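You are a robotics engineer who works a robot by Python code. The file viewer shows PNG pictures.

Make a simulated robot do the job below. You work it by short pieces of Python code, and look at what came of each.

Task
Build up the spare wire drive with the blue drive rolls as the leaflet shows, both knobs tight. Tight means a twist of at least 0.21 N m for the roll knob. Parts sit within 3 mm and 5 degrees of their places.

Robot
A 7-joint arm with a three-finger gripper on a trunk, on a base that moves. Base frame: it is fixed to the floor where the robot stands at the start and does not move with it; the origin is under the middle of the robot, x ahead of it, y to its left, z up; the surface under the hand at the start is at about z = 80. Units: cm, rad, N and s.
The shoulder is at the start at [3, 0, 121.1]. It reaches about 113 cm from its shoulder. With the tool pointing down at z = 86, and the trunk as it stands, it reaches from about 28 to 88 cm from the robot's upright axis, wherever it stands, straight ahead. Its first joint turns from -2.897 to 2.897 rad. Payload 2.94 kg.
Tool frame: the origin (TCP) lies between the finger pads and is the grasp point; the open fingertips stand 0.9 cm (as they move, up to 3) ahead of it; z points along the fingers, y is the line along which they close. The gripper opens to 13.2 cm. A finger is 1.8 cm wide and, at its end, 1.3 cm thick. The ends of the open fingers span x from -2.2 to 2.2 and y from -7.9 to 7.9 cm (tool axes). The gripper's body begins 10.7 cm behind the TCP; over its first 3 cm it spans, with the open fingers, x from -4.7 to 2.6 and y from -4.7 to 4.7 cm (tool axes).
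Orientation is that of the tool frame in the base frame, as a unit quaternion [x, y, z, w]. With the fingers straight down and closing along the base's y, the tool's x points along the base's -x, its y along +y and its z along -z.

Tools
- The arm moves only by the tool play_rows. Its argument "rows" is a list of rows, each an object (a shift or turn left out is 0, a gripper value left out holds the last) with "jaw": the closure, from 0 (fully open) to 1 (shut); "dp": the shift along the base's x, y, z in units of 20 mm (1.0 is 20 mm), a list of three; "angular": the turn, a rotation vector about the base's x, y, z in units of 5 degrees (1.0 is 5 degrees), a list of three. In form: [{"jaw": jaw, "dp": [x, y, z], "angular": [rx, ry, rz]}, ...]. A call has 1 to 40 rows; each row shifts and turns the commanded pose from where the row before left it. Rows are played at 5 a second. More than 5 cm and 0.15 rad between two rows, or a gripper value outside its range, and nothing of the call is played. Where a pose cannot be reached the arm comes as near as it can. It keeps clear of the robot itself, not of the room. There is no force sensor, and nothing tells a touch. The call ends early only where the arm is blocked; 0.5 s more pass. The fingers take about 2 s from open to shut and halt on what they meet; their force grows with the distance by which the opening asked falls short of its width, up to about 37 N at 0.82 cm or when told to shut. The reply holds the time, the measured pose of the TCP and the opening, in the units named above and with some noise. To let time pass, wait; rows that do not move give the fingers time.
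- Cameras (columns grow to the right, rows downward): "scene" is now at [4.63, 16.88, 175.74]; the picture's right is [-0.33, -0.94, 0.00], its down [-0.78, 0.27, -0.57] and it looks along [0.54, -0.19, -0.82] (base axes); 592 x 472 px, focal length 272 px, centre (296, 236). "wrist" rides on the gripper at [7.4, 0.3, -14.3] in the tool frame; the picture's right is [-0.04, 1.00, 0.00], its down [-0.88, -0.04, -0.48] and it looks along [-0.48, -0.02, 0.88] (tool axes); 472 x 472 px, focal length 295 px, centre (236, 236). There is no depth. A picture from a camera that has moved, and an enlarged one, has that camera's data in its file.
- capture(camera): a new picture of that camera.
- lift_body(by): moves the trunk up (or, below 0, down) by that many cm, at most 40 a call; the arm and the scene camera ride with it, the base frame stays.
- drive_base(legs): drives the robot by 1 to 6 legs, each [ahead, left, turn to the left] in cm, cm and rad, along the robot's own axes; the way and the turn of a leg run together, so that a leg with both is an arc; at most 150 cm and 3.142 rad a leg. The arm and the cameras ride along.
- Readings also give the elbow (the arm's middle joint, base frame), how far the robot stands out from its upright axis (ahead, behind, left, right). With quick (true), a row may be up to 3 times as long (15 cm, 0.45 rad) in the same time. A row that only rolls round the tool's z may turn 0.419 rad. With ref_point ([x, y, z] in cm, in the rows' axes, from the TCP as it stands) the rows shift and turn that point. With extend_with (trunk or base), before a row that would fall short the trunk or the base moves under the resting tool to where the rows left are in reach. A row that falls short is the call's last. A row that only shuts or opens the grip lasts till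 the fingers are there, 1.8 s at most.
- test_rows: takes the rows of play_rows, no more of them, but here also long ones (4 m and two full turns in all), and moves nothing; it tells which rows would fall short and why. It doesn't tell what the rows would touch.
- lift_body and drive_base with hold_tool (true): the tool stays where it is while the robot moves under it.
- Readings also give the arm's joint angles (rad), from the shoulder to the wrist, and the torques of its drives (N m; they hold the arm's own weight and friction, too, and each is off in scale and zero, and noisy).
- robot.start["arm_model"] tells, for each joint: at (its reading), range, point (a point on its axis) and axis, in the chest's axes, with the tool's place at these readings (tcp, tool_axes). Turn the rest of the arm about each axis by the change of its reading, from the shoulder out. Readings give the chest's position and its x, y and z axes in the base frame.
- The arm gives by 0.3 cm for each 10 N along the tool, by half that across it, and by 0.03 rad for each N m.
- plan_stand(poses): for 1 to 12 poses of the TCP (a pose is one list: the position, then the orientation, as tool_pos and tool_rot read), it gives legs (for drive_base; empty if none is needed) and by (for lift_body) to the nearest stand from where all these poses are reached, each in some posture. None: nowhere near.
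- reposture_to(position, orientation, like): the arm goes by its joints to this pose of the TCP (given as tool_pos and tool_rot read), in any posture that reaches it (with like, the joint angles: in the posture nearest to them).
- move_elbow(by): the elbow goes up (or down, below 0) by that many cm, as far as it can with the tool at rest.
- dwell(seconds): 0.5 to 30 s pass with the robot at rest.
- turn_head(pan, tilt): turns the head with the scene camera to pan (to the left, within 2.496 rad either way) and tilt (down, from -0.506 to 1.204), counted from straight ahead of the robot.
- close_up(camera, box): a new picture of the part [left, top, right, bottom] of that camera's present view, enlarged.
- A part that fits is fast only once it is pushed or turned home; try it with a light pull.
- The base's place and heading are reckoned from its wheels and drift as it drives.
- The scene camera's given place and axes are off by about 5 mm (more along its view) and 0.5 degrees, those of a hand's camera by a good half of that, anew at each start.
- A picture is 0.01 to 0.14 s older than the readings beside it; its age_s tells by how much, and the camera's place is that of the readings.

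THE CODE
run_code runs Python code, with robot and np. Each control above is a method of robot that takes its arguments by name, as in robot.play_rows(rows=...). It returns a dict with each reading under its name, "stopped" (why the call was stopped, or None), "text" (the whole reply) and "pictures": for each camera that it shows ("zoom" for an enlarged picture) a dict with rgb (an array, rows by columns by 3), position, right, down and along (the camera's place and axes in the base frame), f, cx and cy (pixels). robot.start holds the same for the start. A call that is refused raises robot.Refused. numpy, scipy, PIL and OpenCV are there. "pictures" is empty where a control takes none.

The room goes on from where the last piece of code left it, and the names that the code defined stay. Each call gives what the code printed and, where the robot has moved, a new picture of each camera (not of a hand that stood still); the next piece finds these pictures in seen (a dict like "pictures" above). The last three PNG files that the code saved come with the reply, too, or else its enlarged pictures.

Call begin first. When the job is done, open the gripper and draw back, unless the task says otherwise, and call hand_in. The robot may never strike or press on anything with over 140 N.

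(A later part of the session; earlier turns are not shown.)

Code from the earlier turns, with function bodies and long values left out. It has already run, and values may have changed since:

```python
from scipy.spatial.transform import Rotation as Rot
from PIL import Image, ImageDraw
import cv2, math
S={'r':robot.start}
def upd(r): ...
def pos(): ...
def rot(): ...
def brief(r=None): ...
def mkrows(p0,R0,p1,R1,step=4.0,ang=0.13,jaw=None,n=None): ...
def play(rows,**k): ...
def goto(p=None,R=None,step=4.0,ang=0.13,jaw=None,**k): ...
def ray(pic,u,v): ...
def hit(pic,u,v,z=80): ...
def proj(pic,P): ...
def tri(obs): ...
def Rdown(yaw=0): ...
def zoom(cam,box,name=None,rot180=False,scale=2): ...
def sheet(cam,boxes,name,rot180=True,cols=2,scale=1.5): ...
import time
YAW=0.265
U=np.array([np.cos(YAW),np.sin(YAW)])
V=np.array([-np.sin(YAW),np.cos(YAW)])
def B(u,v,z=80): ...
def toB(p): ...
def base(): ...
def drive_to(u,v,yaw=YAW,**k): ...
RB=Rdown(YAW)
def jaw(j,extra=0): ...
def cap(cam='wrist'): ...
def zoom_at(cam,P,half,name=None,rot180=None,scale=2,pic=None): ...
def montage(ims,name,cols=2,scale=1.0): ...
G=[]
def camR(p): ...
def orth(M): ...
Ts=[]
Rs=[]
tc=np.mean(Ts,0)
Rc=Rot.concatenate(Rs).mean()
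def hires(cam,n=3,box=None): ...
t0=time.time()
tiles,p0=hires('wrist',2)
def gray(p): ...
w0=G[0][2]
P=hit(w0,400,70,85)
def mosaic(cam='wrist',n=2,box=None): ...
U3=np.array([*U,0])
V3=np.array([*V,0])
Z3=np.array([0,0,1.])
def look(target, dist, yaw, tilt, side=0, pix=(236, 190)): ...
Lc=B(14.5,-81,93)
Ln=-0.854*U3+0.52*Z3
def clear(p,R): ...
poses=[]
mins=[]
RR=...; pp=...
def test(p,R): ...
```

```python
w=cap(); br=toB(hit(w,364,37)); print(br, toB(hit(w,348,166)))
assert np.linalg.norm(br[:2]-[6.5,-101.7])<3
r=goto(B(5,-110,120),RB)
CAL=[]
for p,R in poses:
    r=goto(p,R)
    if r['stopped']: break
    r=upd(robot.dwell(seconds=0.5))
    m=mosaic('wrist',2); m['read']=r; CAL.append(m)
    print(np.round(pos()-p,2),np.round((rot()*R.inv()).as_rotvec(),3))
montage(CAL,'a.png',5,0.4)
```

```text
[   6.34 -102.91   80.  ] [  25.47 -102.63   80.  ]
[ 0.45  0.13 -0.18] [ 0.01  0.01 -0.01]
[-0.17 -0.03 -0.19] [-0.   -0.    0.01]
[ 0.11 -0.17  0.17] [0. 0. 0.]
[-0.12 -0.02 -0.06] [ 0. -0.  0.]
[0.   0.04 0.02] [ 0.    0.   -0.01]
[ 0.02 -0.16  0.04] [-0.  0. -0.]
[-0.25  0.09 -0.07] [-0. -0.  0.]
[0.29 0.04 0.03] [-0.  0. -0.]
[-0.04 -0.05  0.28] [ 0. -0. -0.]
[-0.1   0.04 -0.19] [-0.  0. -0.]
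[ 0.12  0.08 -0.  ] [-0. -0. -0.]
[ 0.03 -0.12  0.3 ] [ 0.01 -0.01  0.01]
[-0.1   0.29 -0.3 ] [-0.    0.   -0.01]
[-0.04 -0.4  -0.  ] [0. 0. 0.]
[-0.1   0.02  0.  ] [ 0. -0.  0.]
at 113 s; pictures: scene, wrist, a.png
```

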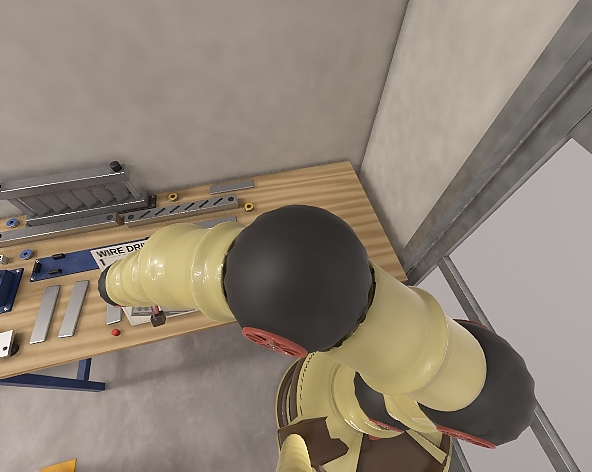

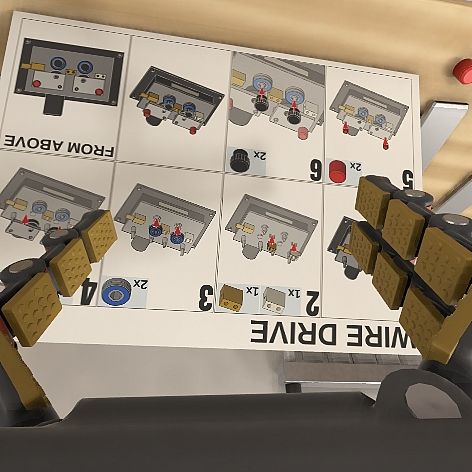

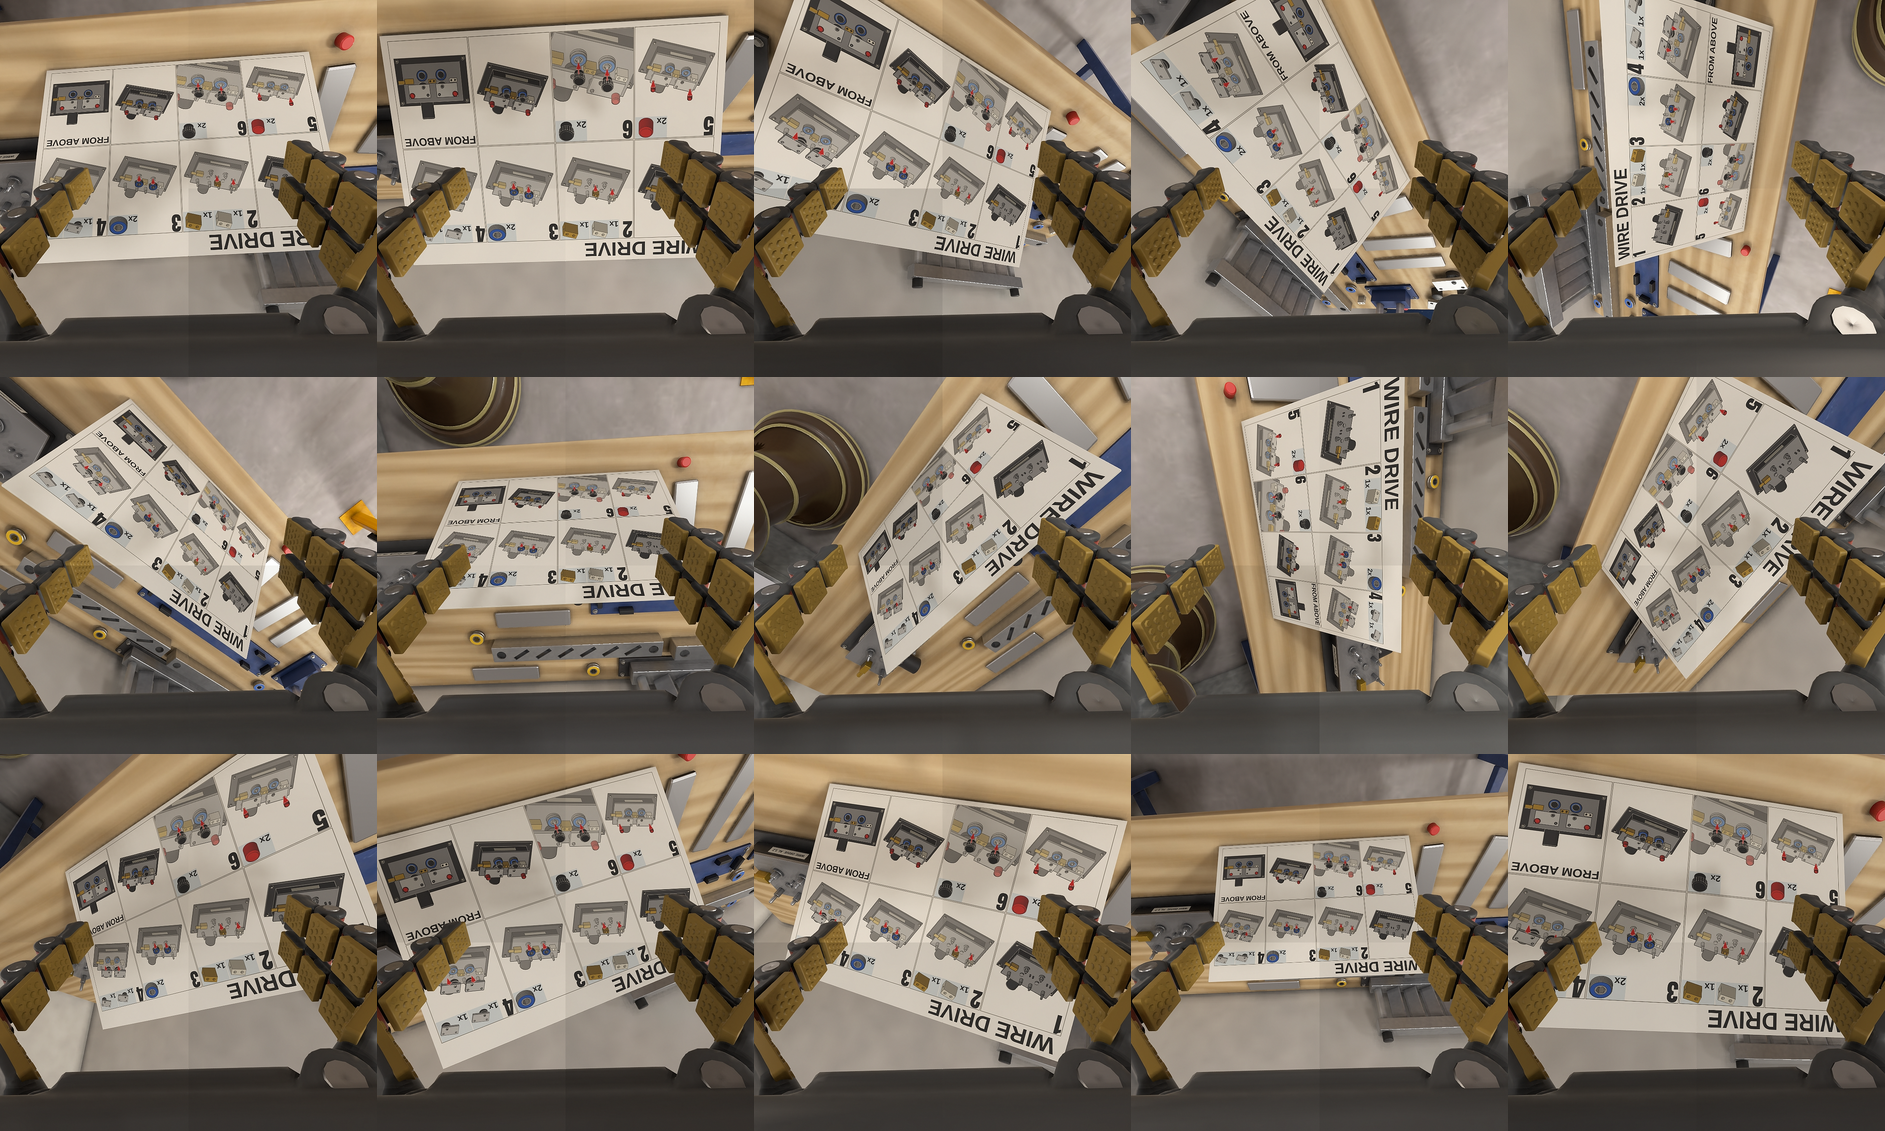

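```python
from scipy.optimize import least_squares
Le1=-V3; Le2=0.52*U3+0.854*Z3; Le2/=np.linalg.norm(Le2)
SC=25.0; W_,H_=1200,900
def Kmat(p): return np.array([[p['f'],0,p['cx']-0.5],[0,p['f'],p['cy']-0.5],[0,0,1.]])
def Hplane(p,o,e1,e2,sc,W,H):
    R=orth(camR(p)).T; c=np.array(p['position'])
    M=np.column_stack([e1/sc,-e2/sc,o-e1*W/2/sc+e2*H/2/sc-c])
    return Kmat(p)@R@M
mask0=np.full((472,472),255,np.uint8)
cv2.fillPoly(mask0,[np.array([[0,255],[100,200],[125,215],[120,260],[45,350],[70,390],[380,385],[340,250],[352,170],[400,170],[472,205],[472,472],[0,472]])],0)
mask2=cv2.resize(mask0,(944,944),interpolation=cv2.INTER_NEAREST)
sift=cv2.SIFT_create()
def rect(p,Hm):
    g=cv2.cvtColor(p['rgb'],cv2.COLOR_RGB2GRAY)
    return cv2.warpPerspective(g,Hm,(W_,H_),flags=cv2.INTER_CUBIC|cv2.WARP_INVERSE_MAP),cv2.warpPerspective(mask2,Hm,(W_,H_),flags=cv2.INTER_NEAREST|cv2.WARP_INVERSE_MAP)
Hs=[Hplane(p,Lc,Le1,Le2,SC,W_,H_) for p in CAL]
ref,mref=rect(CAL[1],Hs[1])
inner=np.zeros_like(mref); inner[75:830,120:1130]=255
k0,d0=sift.detectAndCompute(ref,mref&inner)
def hp(im): 
    im=im.astype(np.float32); return (cv2.GaussianBlur(im,(0,0),1.3)/ (cv2.GaussianBlur(im,(0,0),8)+20))
pts=cv2.goodFeaturesToTrack(cv2.GaussianBlur(ref,(0,0),1.5),400,0.03,18,mask=cv2.erode(mref&inner,np.ones((45,45),np.uint8)),blockSize=9)[:,0].round().astype(int)
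rh=hp(ref); OBS=[]
def subpix(res):
    _,mx,_,(x,y)=cv2.minMaxLoc(res)
    if x in(0,res.shape[1]-1) or y in (0,res.shape[0]-1): return None
    dx=(res[y,x-1]-res[y,x+1])/(2*(res[y,x-1]-2*mx+res[y,x+1])); dy=(res[y-1,x]-res[y+1,x])/(2*(res[y-1,x]-2*mx+res[y+1,x]))
    return x+dx,y+dy,mx
for i,p in enumerate(CAL):
    im,m=rect(p,Hs[i]); k,d=sift.detectAndCompute(im,m)
    ms=[a for a,b in cv2.BFMatcher().knnMatch(d0,d,k=2) if a.distance<0.8*b.distance]
    A=np.float32([k0[a.queryIdx].pt for a in ms]);Bq=np.float32([k[a.trainIdx].pt for a in ms])
    Hh,inl=cv2.findHomography(A,Bq,cv2.RANSAC,2.0)
    H2=Hs[i]@Hh; im,m=rect(p,H2); ih=hp(im); o=[]
    for j,(x,y) in enumerate(pts):
        if m[y-22:y+23,x-22:x+23].min()==0: continue
        s=subpix(cv2.matchTemplate(ih[y-19:y+20,x-19:x+20],rh[y-15:y+16,x-15:x+16],cv2.TM_CCOEFF_NORMED))
        if s and s[2]>0.85:
            q=H2@[x+s[0]-4,y+s[1]-4,1]; o.append((j,q[0]/q[2]+0.5,q[1]/q[2]+0.5))
    OBS.append(np.array(o)); print(i,inl.sum(),len(o),end='; ')
# stage 1: free poses, homography of the ref plane coords -> metric
xy=np.column_stack([(pts[:,0]-W_/2)/SC,-(pts[:,1]-H_/2)/SC])
def planepts(h):
    x,y=xy.T; w=1+h[2]*x+h[3]*y
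    return np.column_stack([(x+h[0]*y)/w,(1+h[1])*y/w,0*x])
Rl=Rot.from_matrix(np.column_stack([Le1,Le2,np.cross(Le1,Le2)]))
def res1(x,full=True):
    P=planepts(x[:4]); out=[]
    for i,p in enumerate(CAL):
        q=x[8+6*i:14+6*i]; Rcw=Rl.inv()*Rot.from_matrix(orth(camR(p)))*Rot.from_rotvec(q[:3]); c=Rl.inv().apply(p['position']-Lc)+q[3:]
        X=Rcw.inv().apply(P[OBS[i][:,0].astype(int)]-c); n=X[:,:2]/X[:,2:]
        n=n*(1+x[7]*(n**2).sum(1,keepdims=True))
        out.append((n*p['f']*(1+x[4])+[p['cx']+x[5],p['cy']+x[6]]-OBS[i][:,1:]).ravel())
    return np.concatenate(out)
s1=least_squares(res1,np.zeros(8+6*len(CAL)),loss='soft_l1',f_scale=0.3,x_scale='jac')
print('\n',np.round(s1.x[:8],5).tolist(),np.std(s1.fun),np.median(abs(s1.fun)))
Image.fromarray(ref).save('a.png')
```

```text
0 503 249; 1 1764 251; 2 471 242; 3 431 250; 4 412 247; 5 388 251; 6 364 244; 7 384 248; 8 389 242; 9 423 240; 10 487 235; 11 476 229; 12 526 240; 13 358 245; 14 487 235; 
 [-0.00013, -0.00049, -0.00041, 0.00058, -0.00023, -0.03532, -0.08788, -1e-05] 0.04030972835515576 0.020863063159623607
at 113 s; pictures: a.png
```

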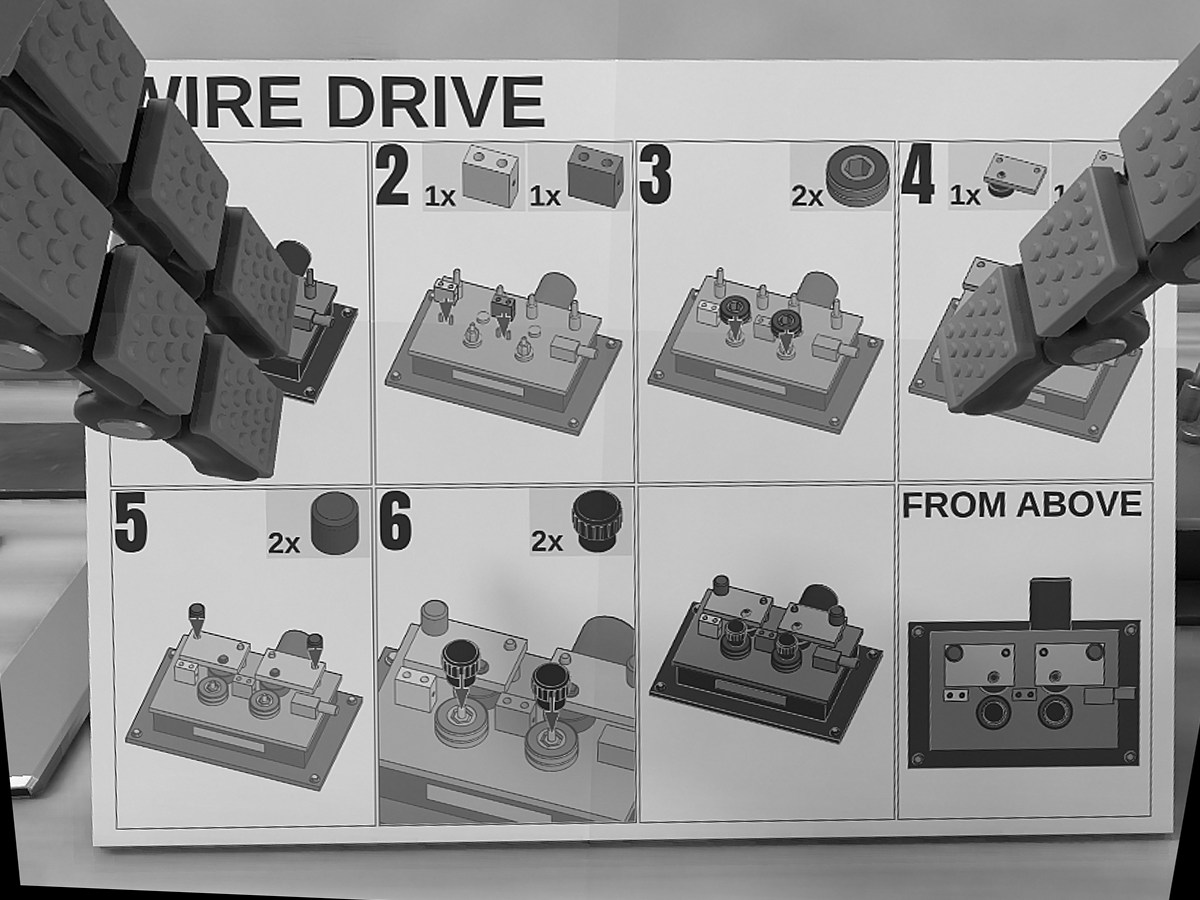

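```python
VP=[]
for i,p in enumerate(CAL):
    q=s1.x[8+6*i:14+6*i]; VP.append((p['position']+Rl.apply(q[3:]),Rot.from_matrix(orth(camR(p)))*Rot.from_rotvec(q[:3])))
def he(x,mode):
    Rw=Rot.from_rotvec(x[:3]); out=[]
    for (c,R),p in zip(VP,CAL):
        cw=Rw.apply(c-Lc)*(1+x[6])+Lc+x[3:6]; Rcw=Rw*R
        if mode=='tool':
            tp,tR=p['tool']; Rt=Rcw*(Rc*Rot.from_rotvec(x[7:10])).inv(); pt=cw-Rt.apply(x[10:13])
            out.append(np.r_[(pt-tp)/0.1,(Rt*tR.inv()).as_rotvec()/0.002])
        else:
            Rg=Rot.from_matrix(orth(camR(p))); Rp=Rcw*Rot.from_rotvec(x[7:10]).inv(); 
            out.append(np.r_[(cw-(Rp*Rc.inv()).apply(x[10:13])-p['position'])/0.1,(Rp*Rg.inv()).as_rotvec()/0.002])
    return np.concatenate(out)
HE={}
for mode in['tool','cam']:
    x0=np.zeros(13); 
    if mode=='tool': x0[10:]=tc
    s=least_squares(he,x0,args=(mode,)); HE[mode]=s.x
    cov=np.linalg.inv(s.jac.T@s.jac)*np.var(s.fun)
    print(mode,np.round(s.x,4).tolist()); print(' sd',np.round(np.sqrt(np.diag(cov)),4).tolist()); print(np.std(s.fun.reshape(-1,6),0))
    if mode=='tool': print(s.fun.reshape(-1,6))
Ts=[p['tool'][1].inv().apply(p['position']-p['tool'][0]) for p in CAL]; print(np.mean(Ts,0),np.std(Ts,0))
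print((Rc.inv()*Rot.concatenate([p['tool'][1].inv()*Rot.from_matrix(orth(camR(p))) for p in CAL]).mean()).as_rotvec()*1000)
```

```text
tool [0.0113, -0.021, 0.0111, -0.4848, 0.2643, 0.767, -0.041, -0.0028, -0.0017, -0.0031, 6.969, 0.485, -14.0128]
 sd [0.0006, 0.0005, 0.001, 0.0313, 0.0252, 0.055, 0.0029, 0.0004, 0.0006, 0.001, 0.0468, 0.026, 0.116]
[0.58 0.77 0.51 0.53 0.69 0.47]
[[-0.27 -0.46 -0.72  0.38 -0.44  0.73]
 [ 0.64  0.51  0.17  0.84 -0.02 -0.05]
 [-0.55  0.37  0.59 -0.42 -0.4  -0.45]
 [-0.5  -0.06 -0.24  0.44  1.14 -0.77]
 [ 0.03 -0.99  0.41  0.2  -0.26  0.08]
 [ 0.36  0.56 -0.22  0.02 -0.26  0.51]
 [ 1.17  0.1   0.25  0.02  0.32 -0.37]
 [-0.78 -0.3  -0.15  0.47  0.03 -0.41]
 [-0.01  0.41 -0.51 -0.22 -0.22  0.42]
 [ 0.69  0.62 -0.29 -0.72 -0.07  0.37]
 [-0.47 -0.23  1.29  0.64  0.57  0.52]
 [-0.22 -1.27 -0.65  0.48  0.62  0.39]
 [-0.9  -1.42 -0.29 -0.47  1.06  0.02]
 [ 0.28  0.71  0.33 -0.37 -1.69 -0.32]
 [ 0.53  1.44  0.02 -1.1  -0.7  -0.78]]
cam [0.0113, -0.0215, 0.0105, -0.5498, 0.2078, 0.6472, -0.0387, -0.0042, -0.0011, -0.0009, -0.3327, 0.2266, 0.3718]
 sd [0.0004, 0.0004, 0.0008, 0.0286, 0.0238, 0.0473, 0.0025, 0.0004, 0.0005, 0.0008, 0.0404, 0.021, 0.1002]
[0.37 0.63 0.59 0.52 0.48 0.45]
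[  7.42   0.25 -14.38] [0.08 0.13 0.09]
[ 1.14 -0.96 -1.83]
at 113 s; pictures: none, as the robot has not moved
```

```python
Rc0=Rc*Rot.from_rotvec([0.00114,-0.00096,-0.00183]); tc0=np.array([7.43,0.245,-14.365])
Rc1=Rc*Rot.from_rotvec([-0.003,-0.0019,-0.0029]); tc1=np.array([7.03,0.48,-14.0])
def setpose(p,c,R):
    M=R.as_matrix(); p=dict(p); p['position']=np.array(c); p['right'],p['down'],p['along']=M[:,0],M[:,1],M[:,2]; return p
def cR(p): return Rot.from_matrix(orth(camR(p)))
def fix(p,tool=None):
    tp,tR=tool or (pos(),rot())
    R2=cR(p)*Rc0.inv(); p2=p['position']-R2.apply(tc0)
    if np.linalg.norm(p2-tp)>0.6: print('warn: tool/cam readings differ',p2-tp); tp,tR=p2,R2
    Rt=Rot.concatenate([R2,tR]).mean([0.6,0.4]); pt=0.5*(p2+tp)
    q=setpose(p,pt+Rt.apply(tc1),Rt*Rc1); q['tool']=(pt,Rt); q['jaw']=S['r']['opening']; return q
def toolof(p):
    Rt=cR(p)*Rc1.inv(); return p['position']-Rt.apply(tc1),Rt
def settle(s=0.5): return upd(robot.dwell(seconds=s))
def wcap(): return fix(cap('wrist'))
def wshot(P,half,n=1):
    w=wcap(); u,v=proj(w,P); u=np.clip(u,half,472-half); v=np.clip(v,half,472-half)
    box=[round(u-half),round(v-half),round(u-half)+2*half,round(v-half)+2*half]
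    if n==1: return fix(zoom('wrist',box))
    tiles=[[zoom('wrist',[box[0]+i*2*half/n,box[1]+j*2*half/n,box[0]+(i+1)*2*half/n,box[1]+(j+1)*2*half/n]) for i in range(n)] for j in range(n)]
    p=dict(tiles[0][0]); p['rgb']=np.vstack([np.hstack([t['rgb'] for t in row]) for row in tiles]); return fix(p)
def save(p,name,scale=1):
    im=Image.fromarray(p['rgb']) if isinstance(p,dict) else p
    if scale!=1: im=im.resize((int(im.width*scale),int(im.height*scale)),Image.LANCZOS)
    im.save(name)
w=fix(G[0][2],(np.array(G[0][1]['tool_pos']),Rot.from_quat(G[0][1]['tool_rot'])))
Dc=hit(w,250,190,85.5); print(Dc,toB(Dc))
r=goto(B(2,-100,118),RB); r=goto(B(14,-120,116),RB)
p,R=look(Dc,32,0,0,0,(236,170)); print(toB(p)); r=goto(p,R); settle()
DV=[wshot(Dc,135,3)]; save(DV[0],'a.png')
```

```text
[ 90.44 -73.13  85.5 ] [  27.95 -120.14   85.5 ]
[  26.71 -120.    101.96]
at 120 s; pictures: scene, wrist, a.png
```

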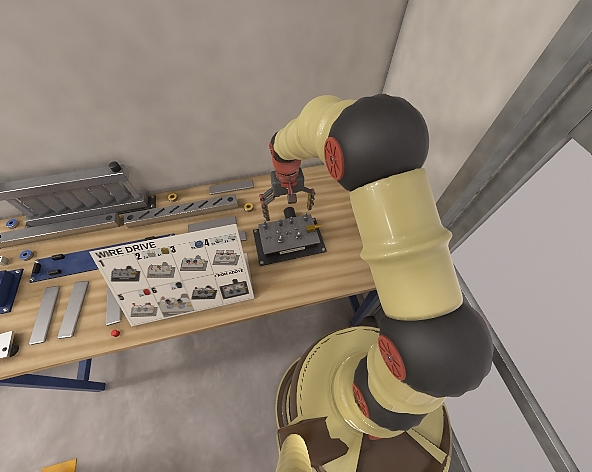

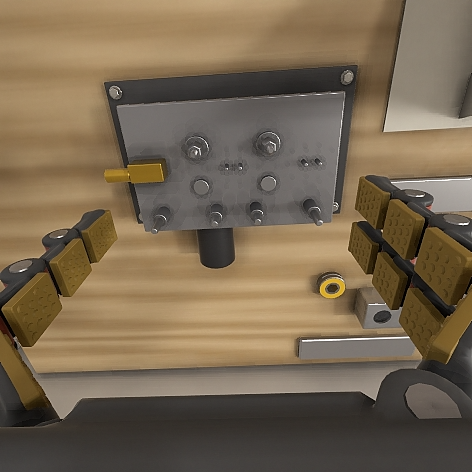

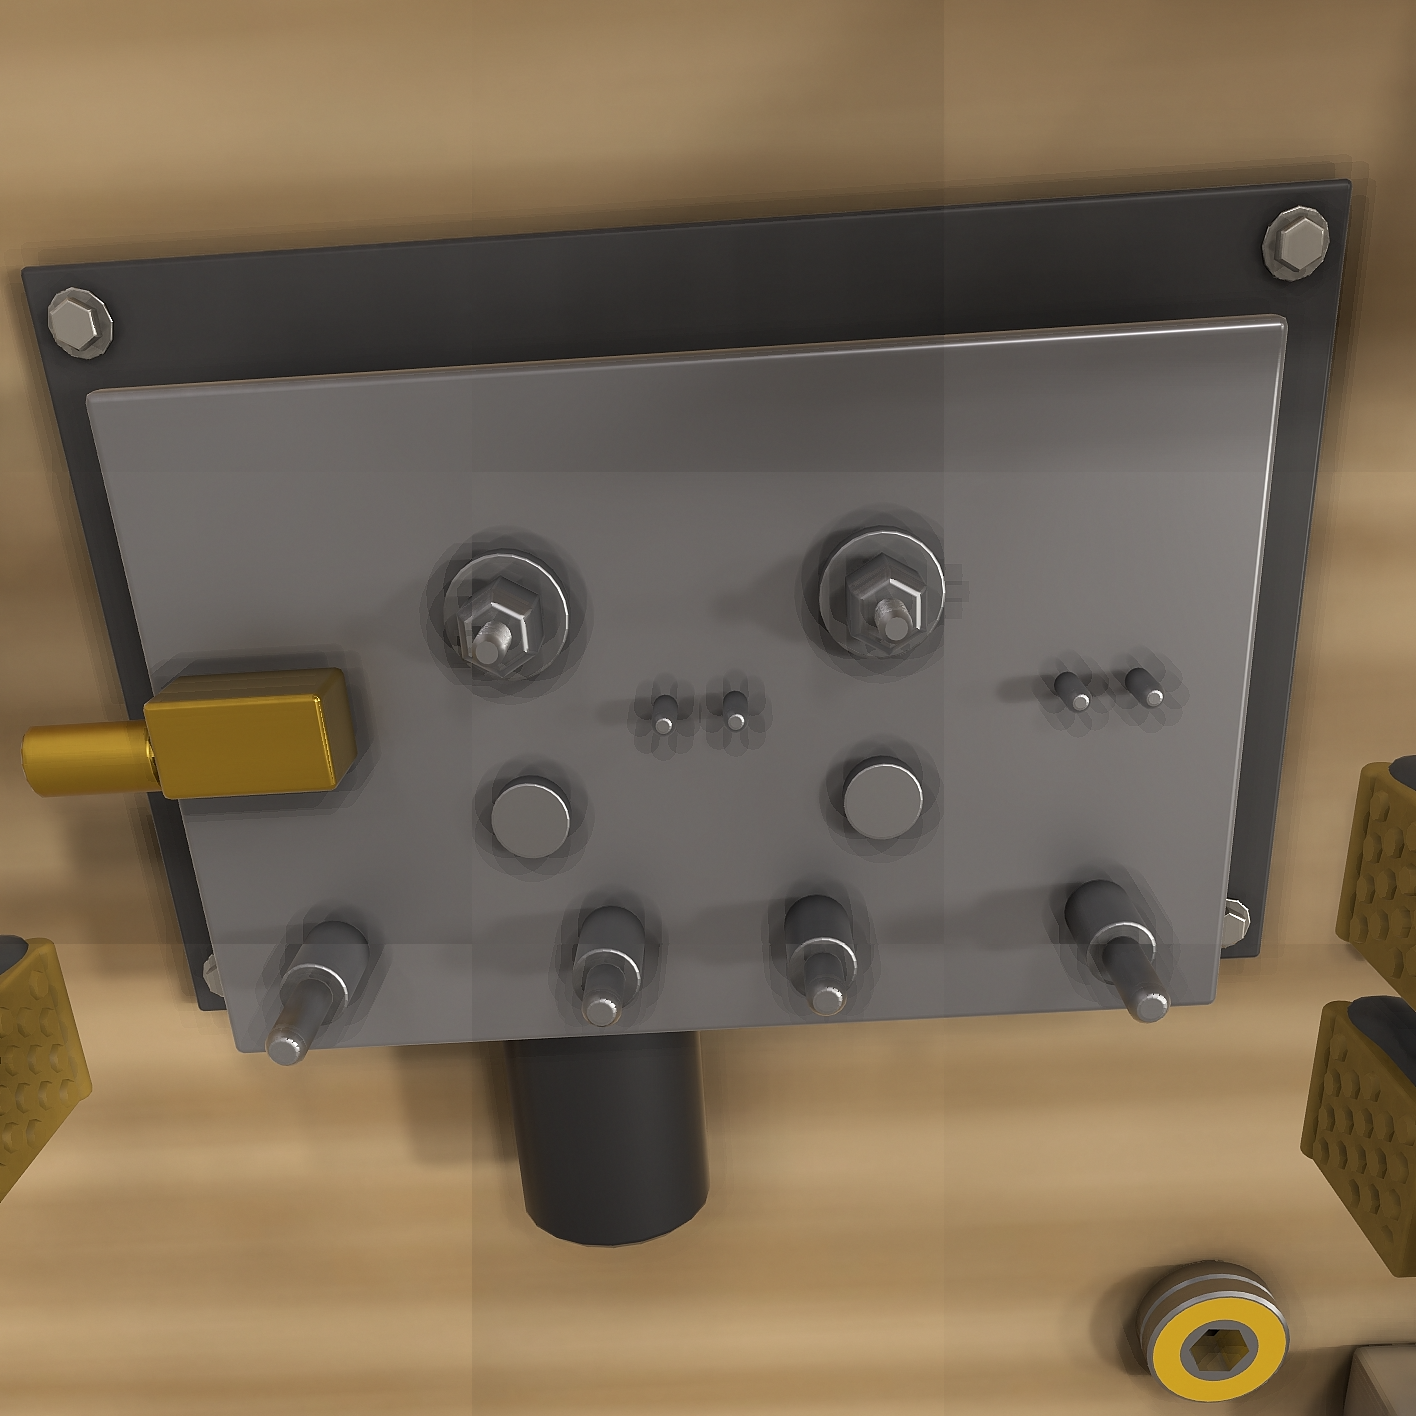

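```python
def leafdist(p,R,op=13.2):
    h=op/2+2.2
    pts=np.array([[sx*2.3,sy*h,z] for sx in(-1,1) for sy in(-1,1) for z in(3,-2,-6)]+[[10,0,-14],[10,2,-16],[10,-2,-16],[-5,5,-11],[-5,-5,-11],[3,5,-11],[3,-5,-11]])
    W=np.array([toB(w) for w in R.apply(pts)+p]); lo=np.array([6,-103.2,80]);hi=np.array([26,-59,106.8])
    return np.linalg.norm(np.maximum(0,np.maximum(lo-W,W-hi)),axis=1).min(), W[:,2].min()
pl=[]
for dist,yaw,tilt,side in [(32,0,0.55,0),(32,0.7,0.45,0),(33,1.4,0.3,0),(35,1.57,-0.1,0),(35,0,-0.3,0),(38,-0.5,0,0.15),(33,0,0.1,-0.3)]:
    p,R=look(Dc,dist,yaw,tilt,side,(236,170)); pl.append((p,R)); print(toB(p),leafdist(p,R),test(p,R)[:40])
```

```text
[  18.29 -120.     98.88] (np.float64(7.995822888316141), np.float64(95.12188293277599)) every row is in reach
[  21.52 -125.37   99.78] (np.float64(13.26013411185518), np.float64(96.0779347071027)) every row is in reach
[  26.67 -126.62  101.7 ] (np.float64(18.885325277817614), np.float64(98.14978486218769)) every row is in reach
[  27.77 -120.27  104.96] (np.float64(13.954473496912987), np.float64(101.74104560219115)) every row is in reach
[  31.7  -119.96  104.59] (np.float64(8.379478304680118), np.float64(101.04617358596481)) every row is in reach
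[  23.93 -121.49  107.52] (np.float64(9.163794845703402), np.float64(103.2342238311321)) every row is in reach
[  24.78 -114.84  101.86] (np.float64(1.4628491613615182), np.float64(96.19335449663859)) every row is in reach
at 120 s; pictures: scene, wrist
```

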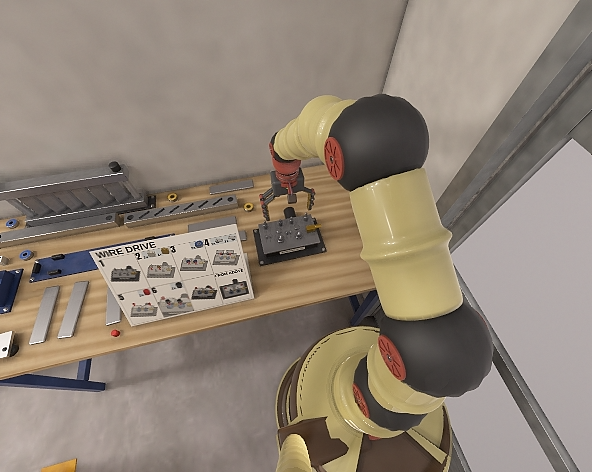

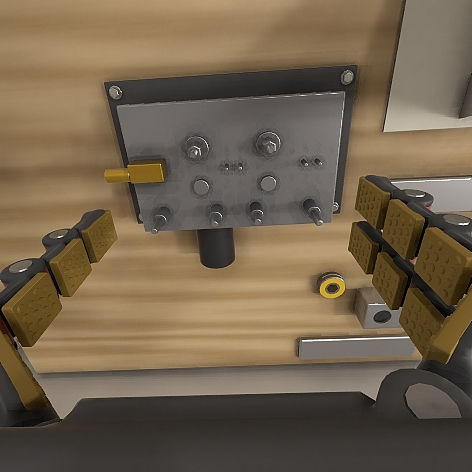

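```python
for p,R in pl[:6]:
    r=goto(p,R); settle(); DV.append(wshot(Dc,135,3))
save(DV[1],'a.png');save(DV[3],'b.png');save(DV[5],'c.png')
```

```text
at 133 s; pictures: scene, wrist, a.png, b.png, c.png
```

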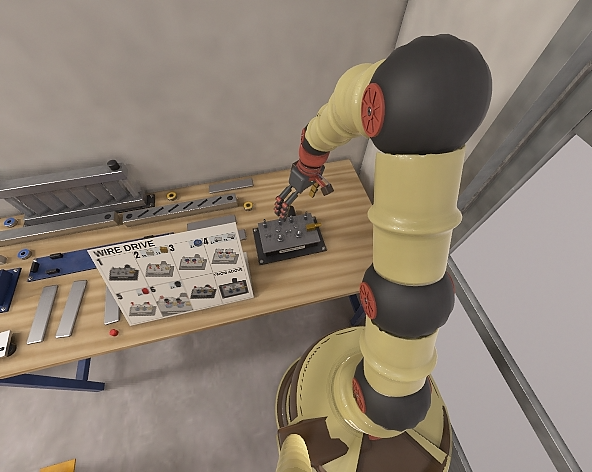

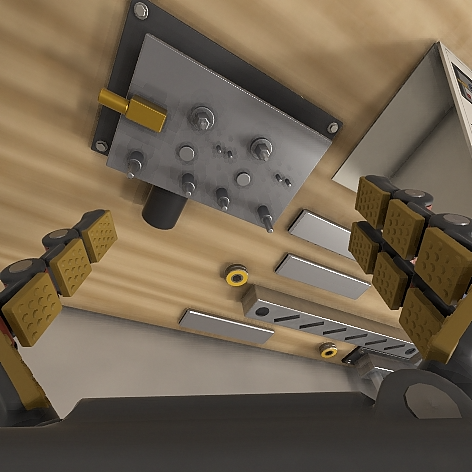

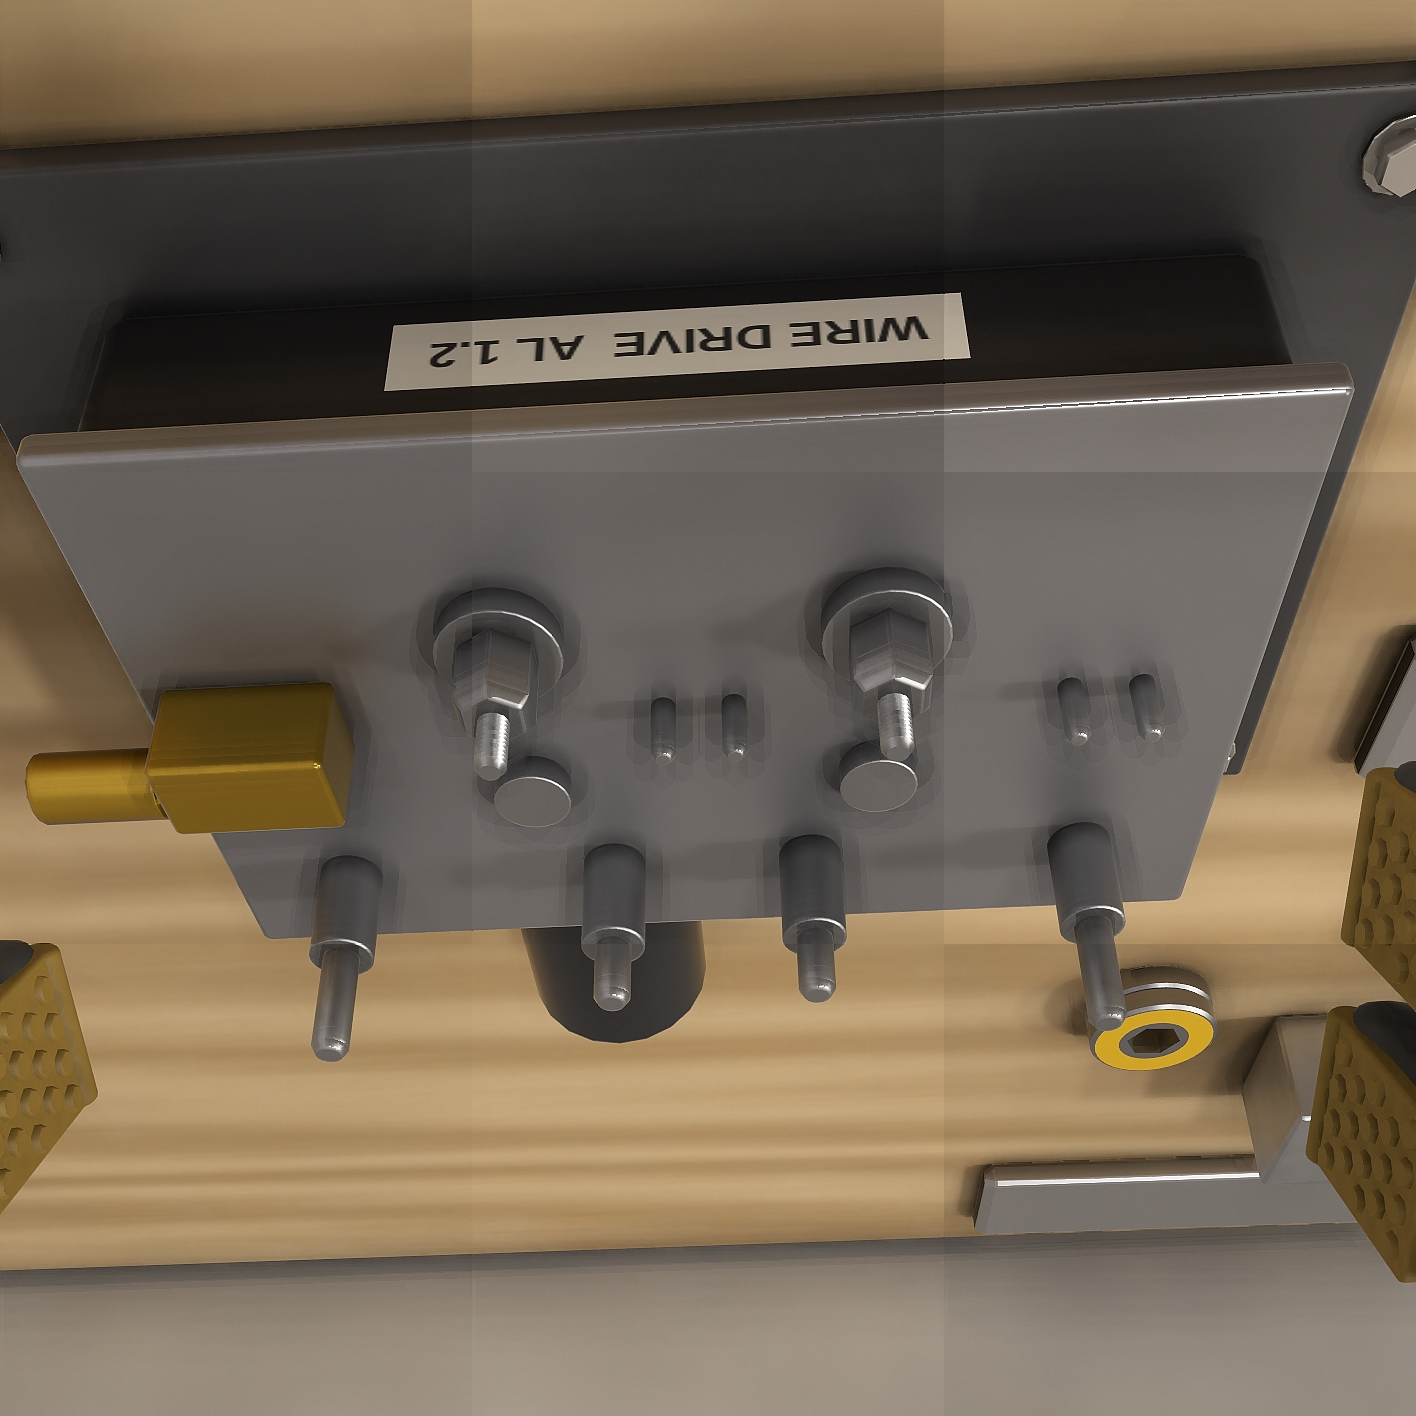

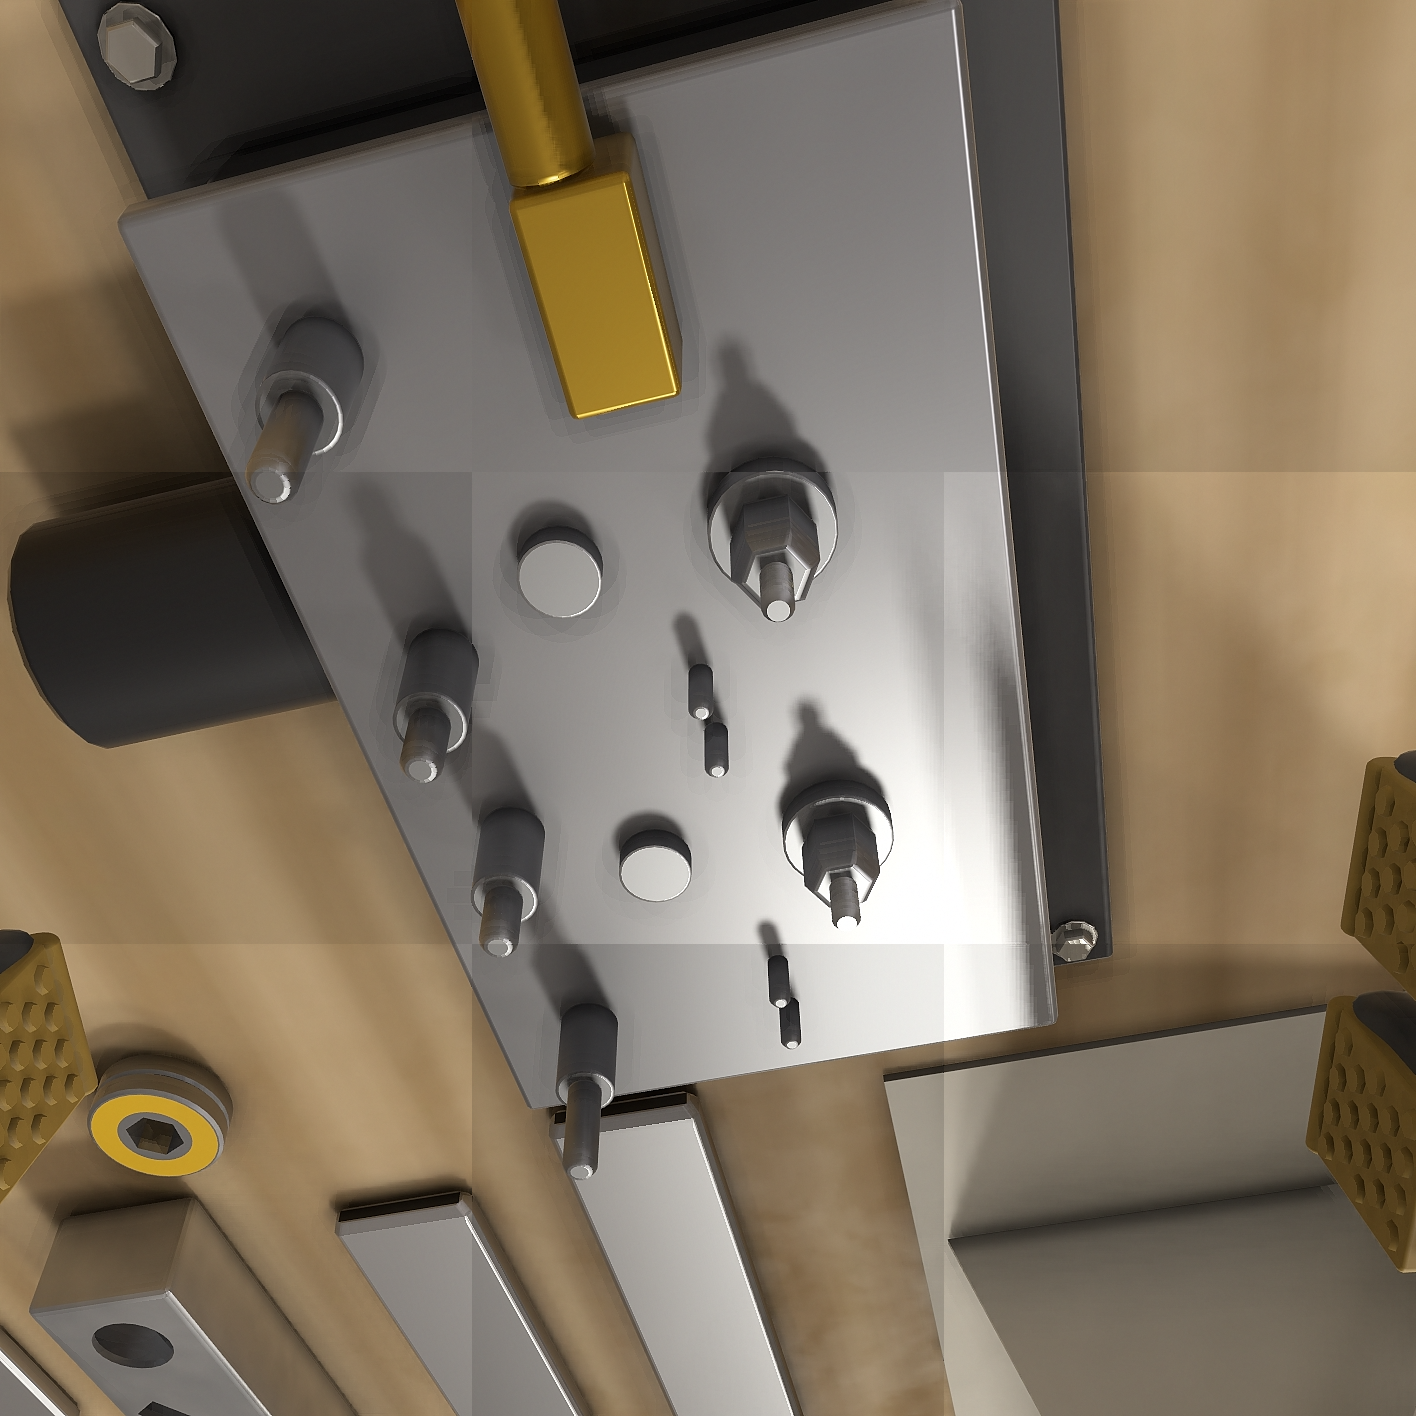

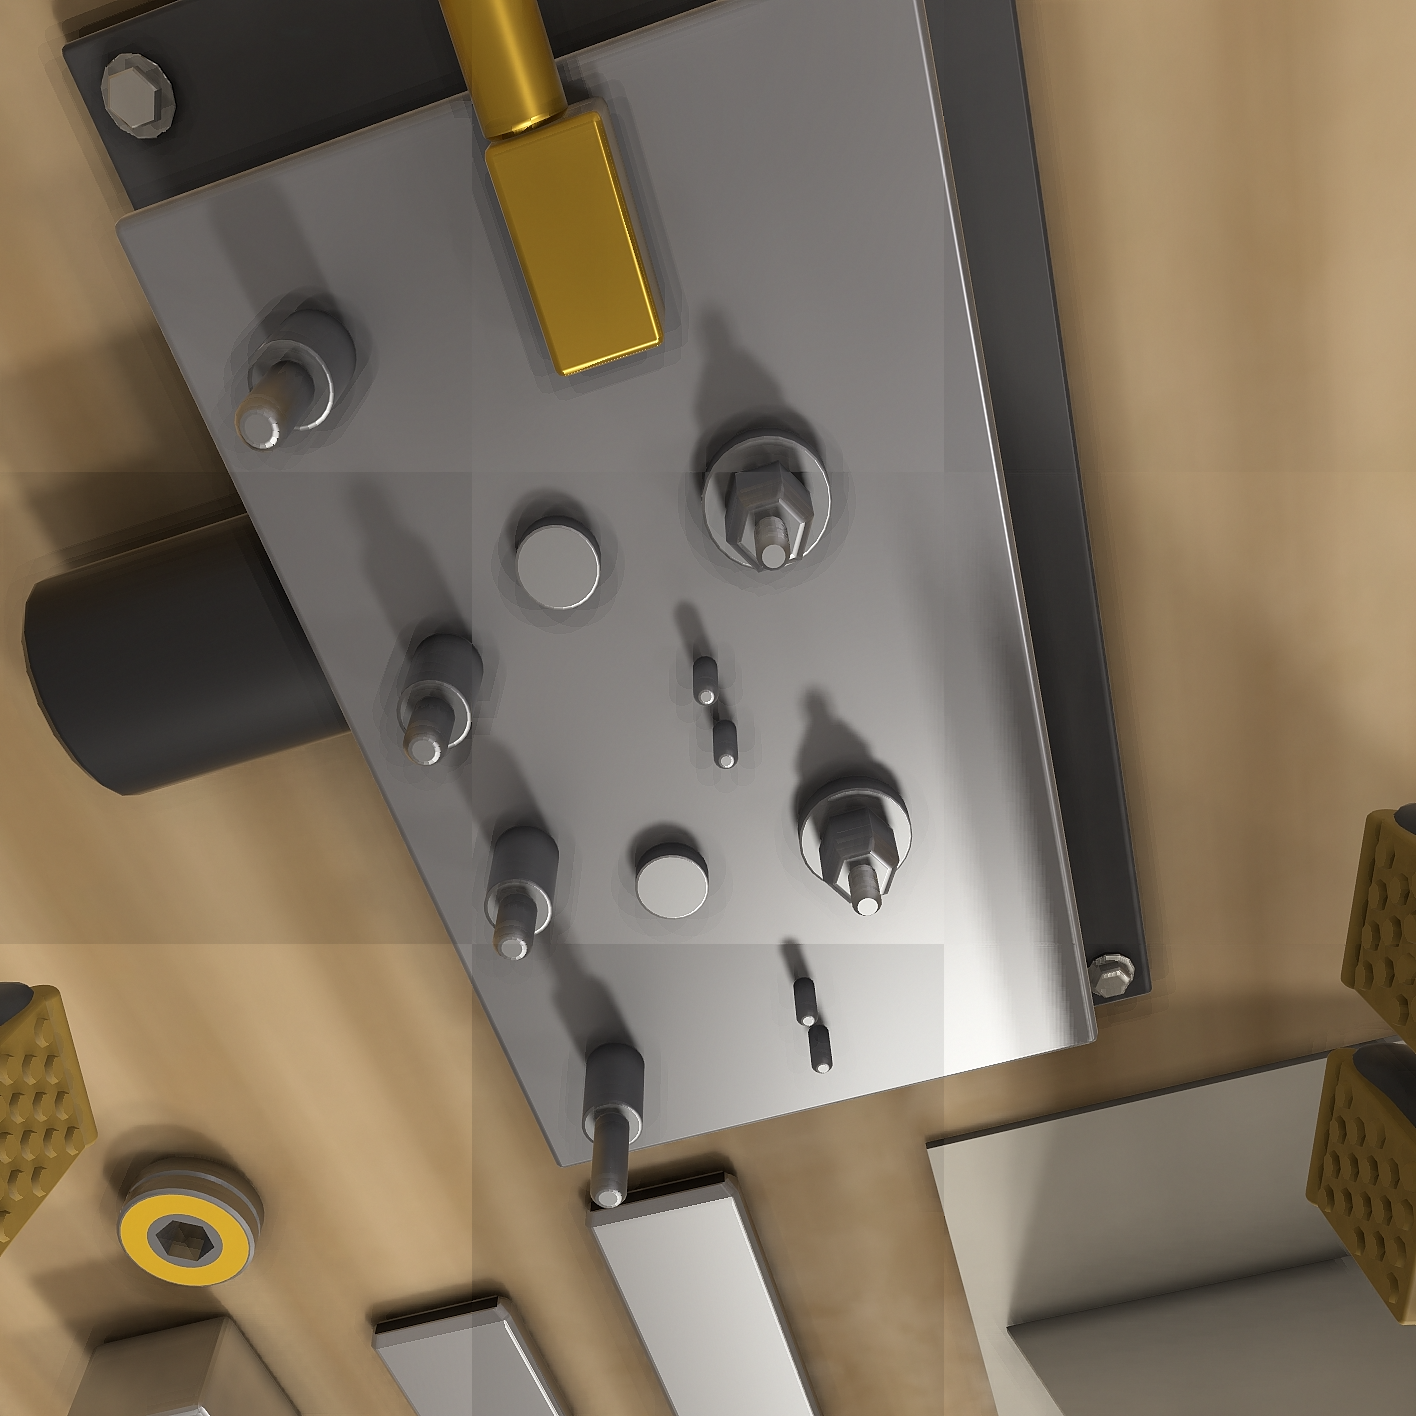

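```python
for i,d in enumerate(DV):
    tp,tR=d['tool']; print(i,toB(tp),np.round((Rdown(YAW).inv()*tR).as_euler('zyx'),2), (np.round((tR*pl[i-1][1].inv()).as_rotvec(),2),np.round(tp-pl[i-1][0],2)) if i else '')
print(S['r']['text'])
save(DV[4],'a.png');save(DV[6],'b.png');save(DV[2],'c.png')
```

```text
0 [  26.55 -120.04  102.24] [ 0. -0.  0.] 
1 [  18.36 -119.98   98.99] [-0.   -0.55  0.  ] (array([-0.01, -0.  ,  0.  ]), array([0.06, 0.04, 0.11]))
2 [  21.36 -125.33   99.96] [-0.75 -0.34 -0.31] (array([ 0.01,  0.01, -0.  ]), array([-0.17, -0.01,  0.18]))
3 [  26.7  -126.77  101.62] [-1.41 -0.05 -0.3 ] (array([ 0., -0.,  0.]), array([ 0.07, -0.14, -0.08]))
4 [  26.89 -124.36  102.66] [-1.47 -0.03 -0.18] (array([ 0.28,  0.05, -0.1 ]), array([ 0.23, -4.18, -2.3 ]))
5 [  27.22 -123.86  102.82] [-1.35 -0.03 -0.18] (array([ 0.43, -0.3 ,  1.31]), array([-3.3 , -4.94, -1.78]))
6 [  25.7  -122.84  104.93] [-0.55 -0.06 -0.18] (array([ 0.01, -0.15,  1.04]), array([ 2.06, -0.84, -2.58]))
t: 133.4
tool_pos: [89.14, -76.27, 104.93]
tool_rot: [-0.394, 0.914, 0.083, 0.043]
opening: 13.23
joint angles: [0.031, 0.476, -0.103, 2.026, -2.861, -0.695, 2.368]
joint torques: [1.37, -23.87, -17.12, -10.59, 0.38, 0.08, 0.08]
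elbow: [58.47, -89.29, 159.32]
trunk travel left (down, up): [-26.5, 27.5]
robot x, y, heading: [33.56, -95.7, 0.286]
stands out: [63.4, 27.9, 27.6, 27.0]
chest position: [34.38, -95.5, 120.08]
chest axes: [[0.9596, 0.2813, -0.0047], [-0.2813, 0.9596, -0.0009], [0.0043, 0.0022, 1.0]]
head pan, tilt: [-0.25, 1.0]
at 133 s; pictures: a.png, b.png, c.png
```

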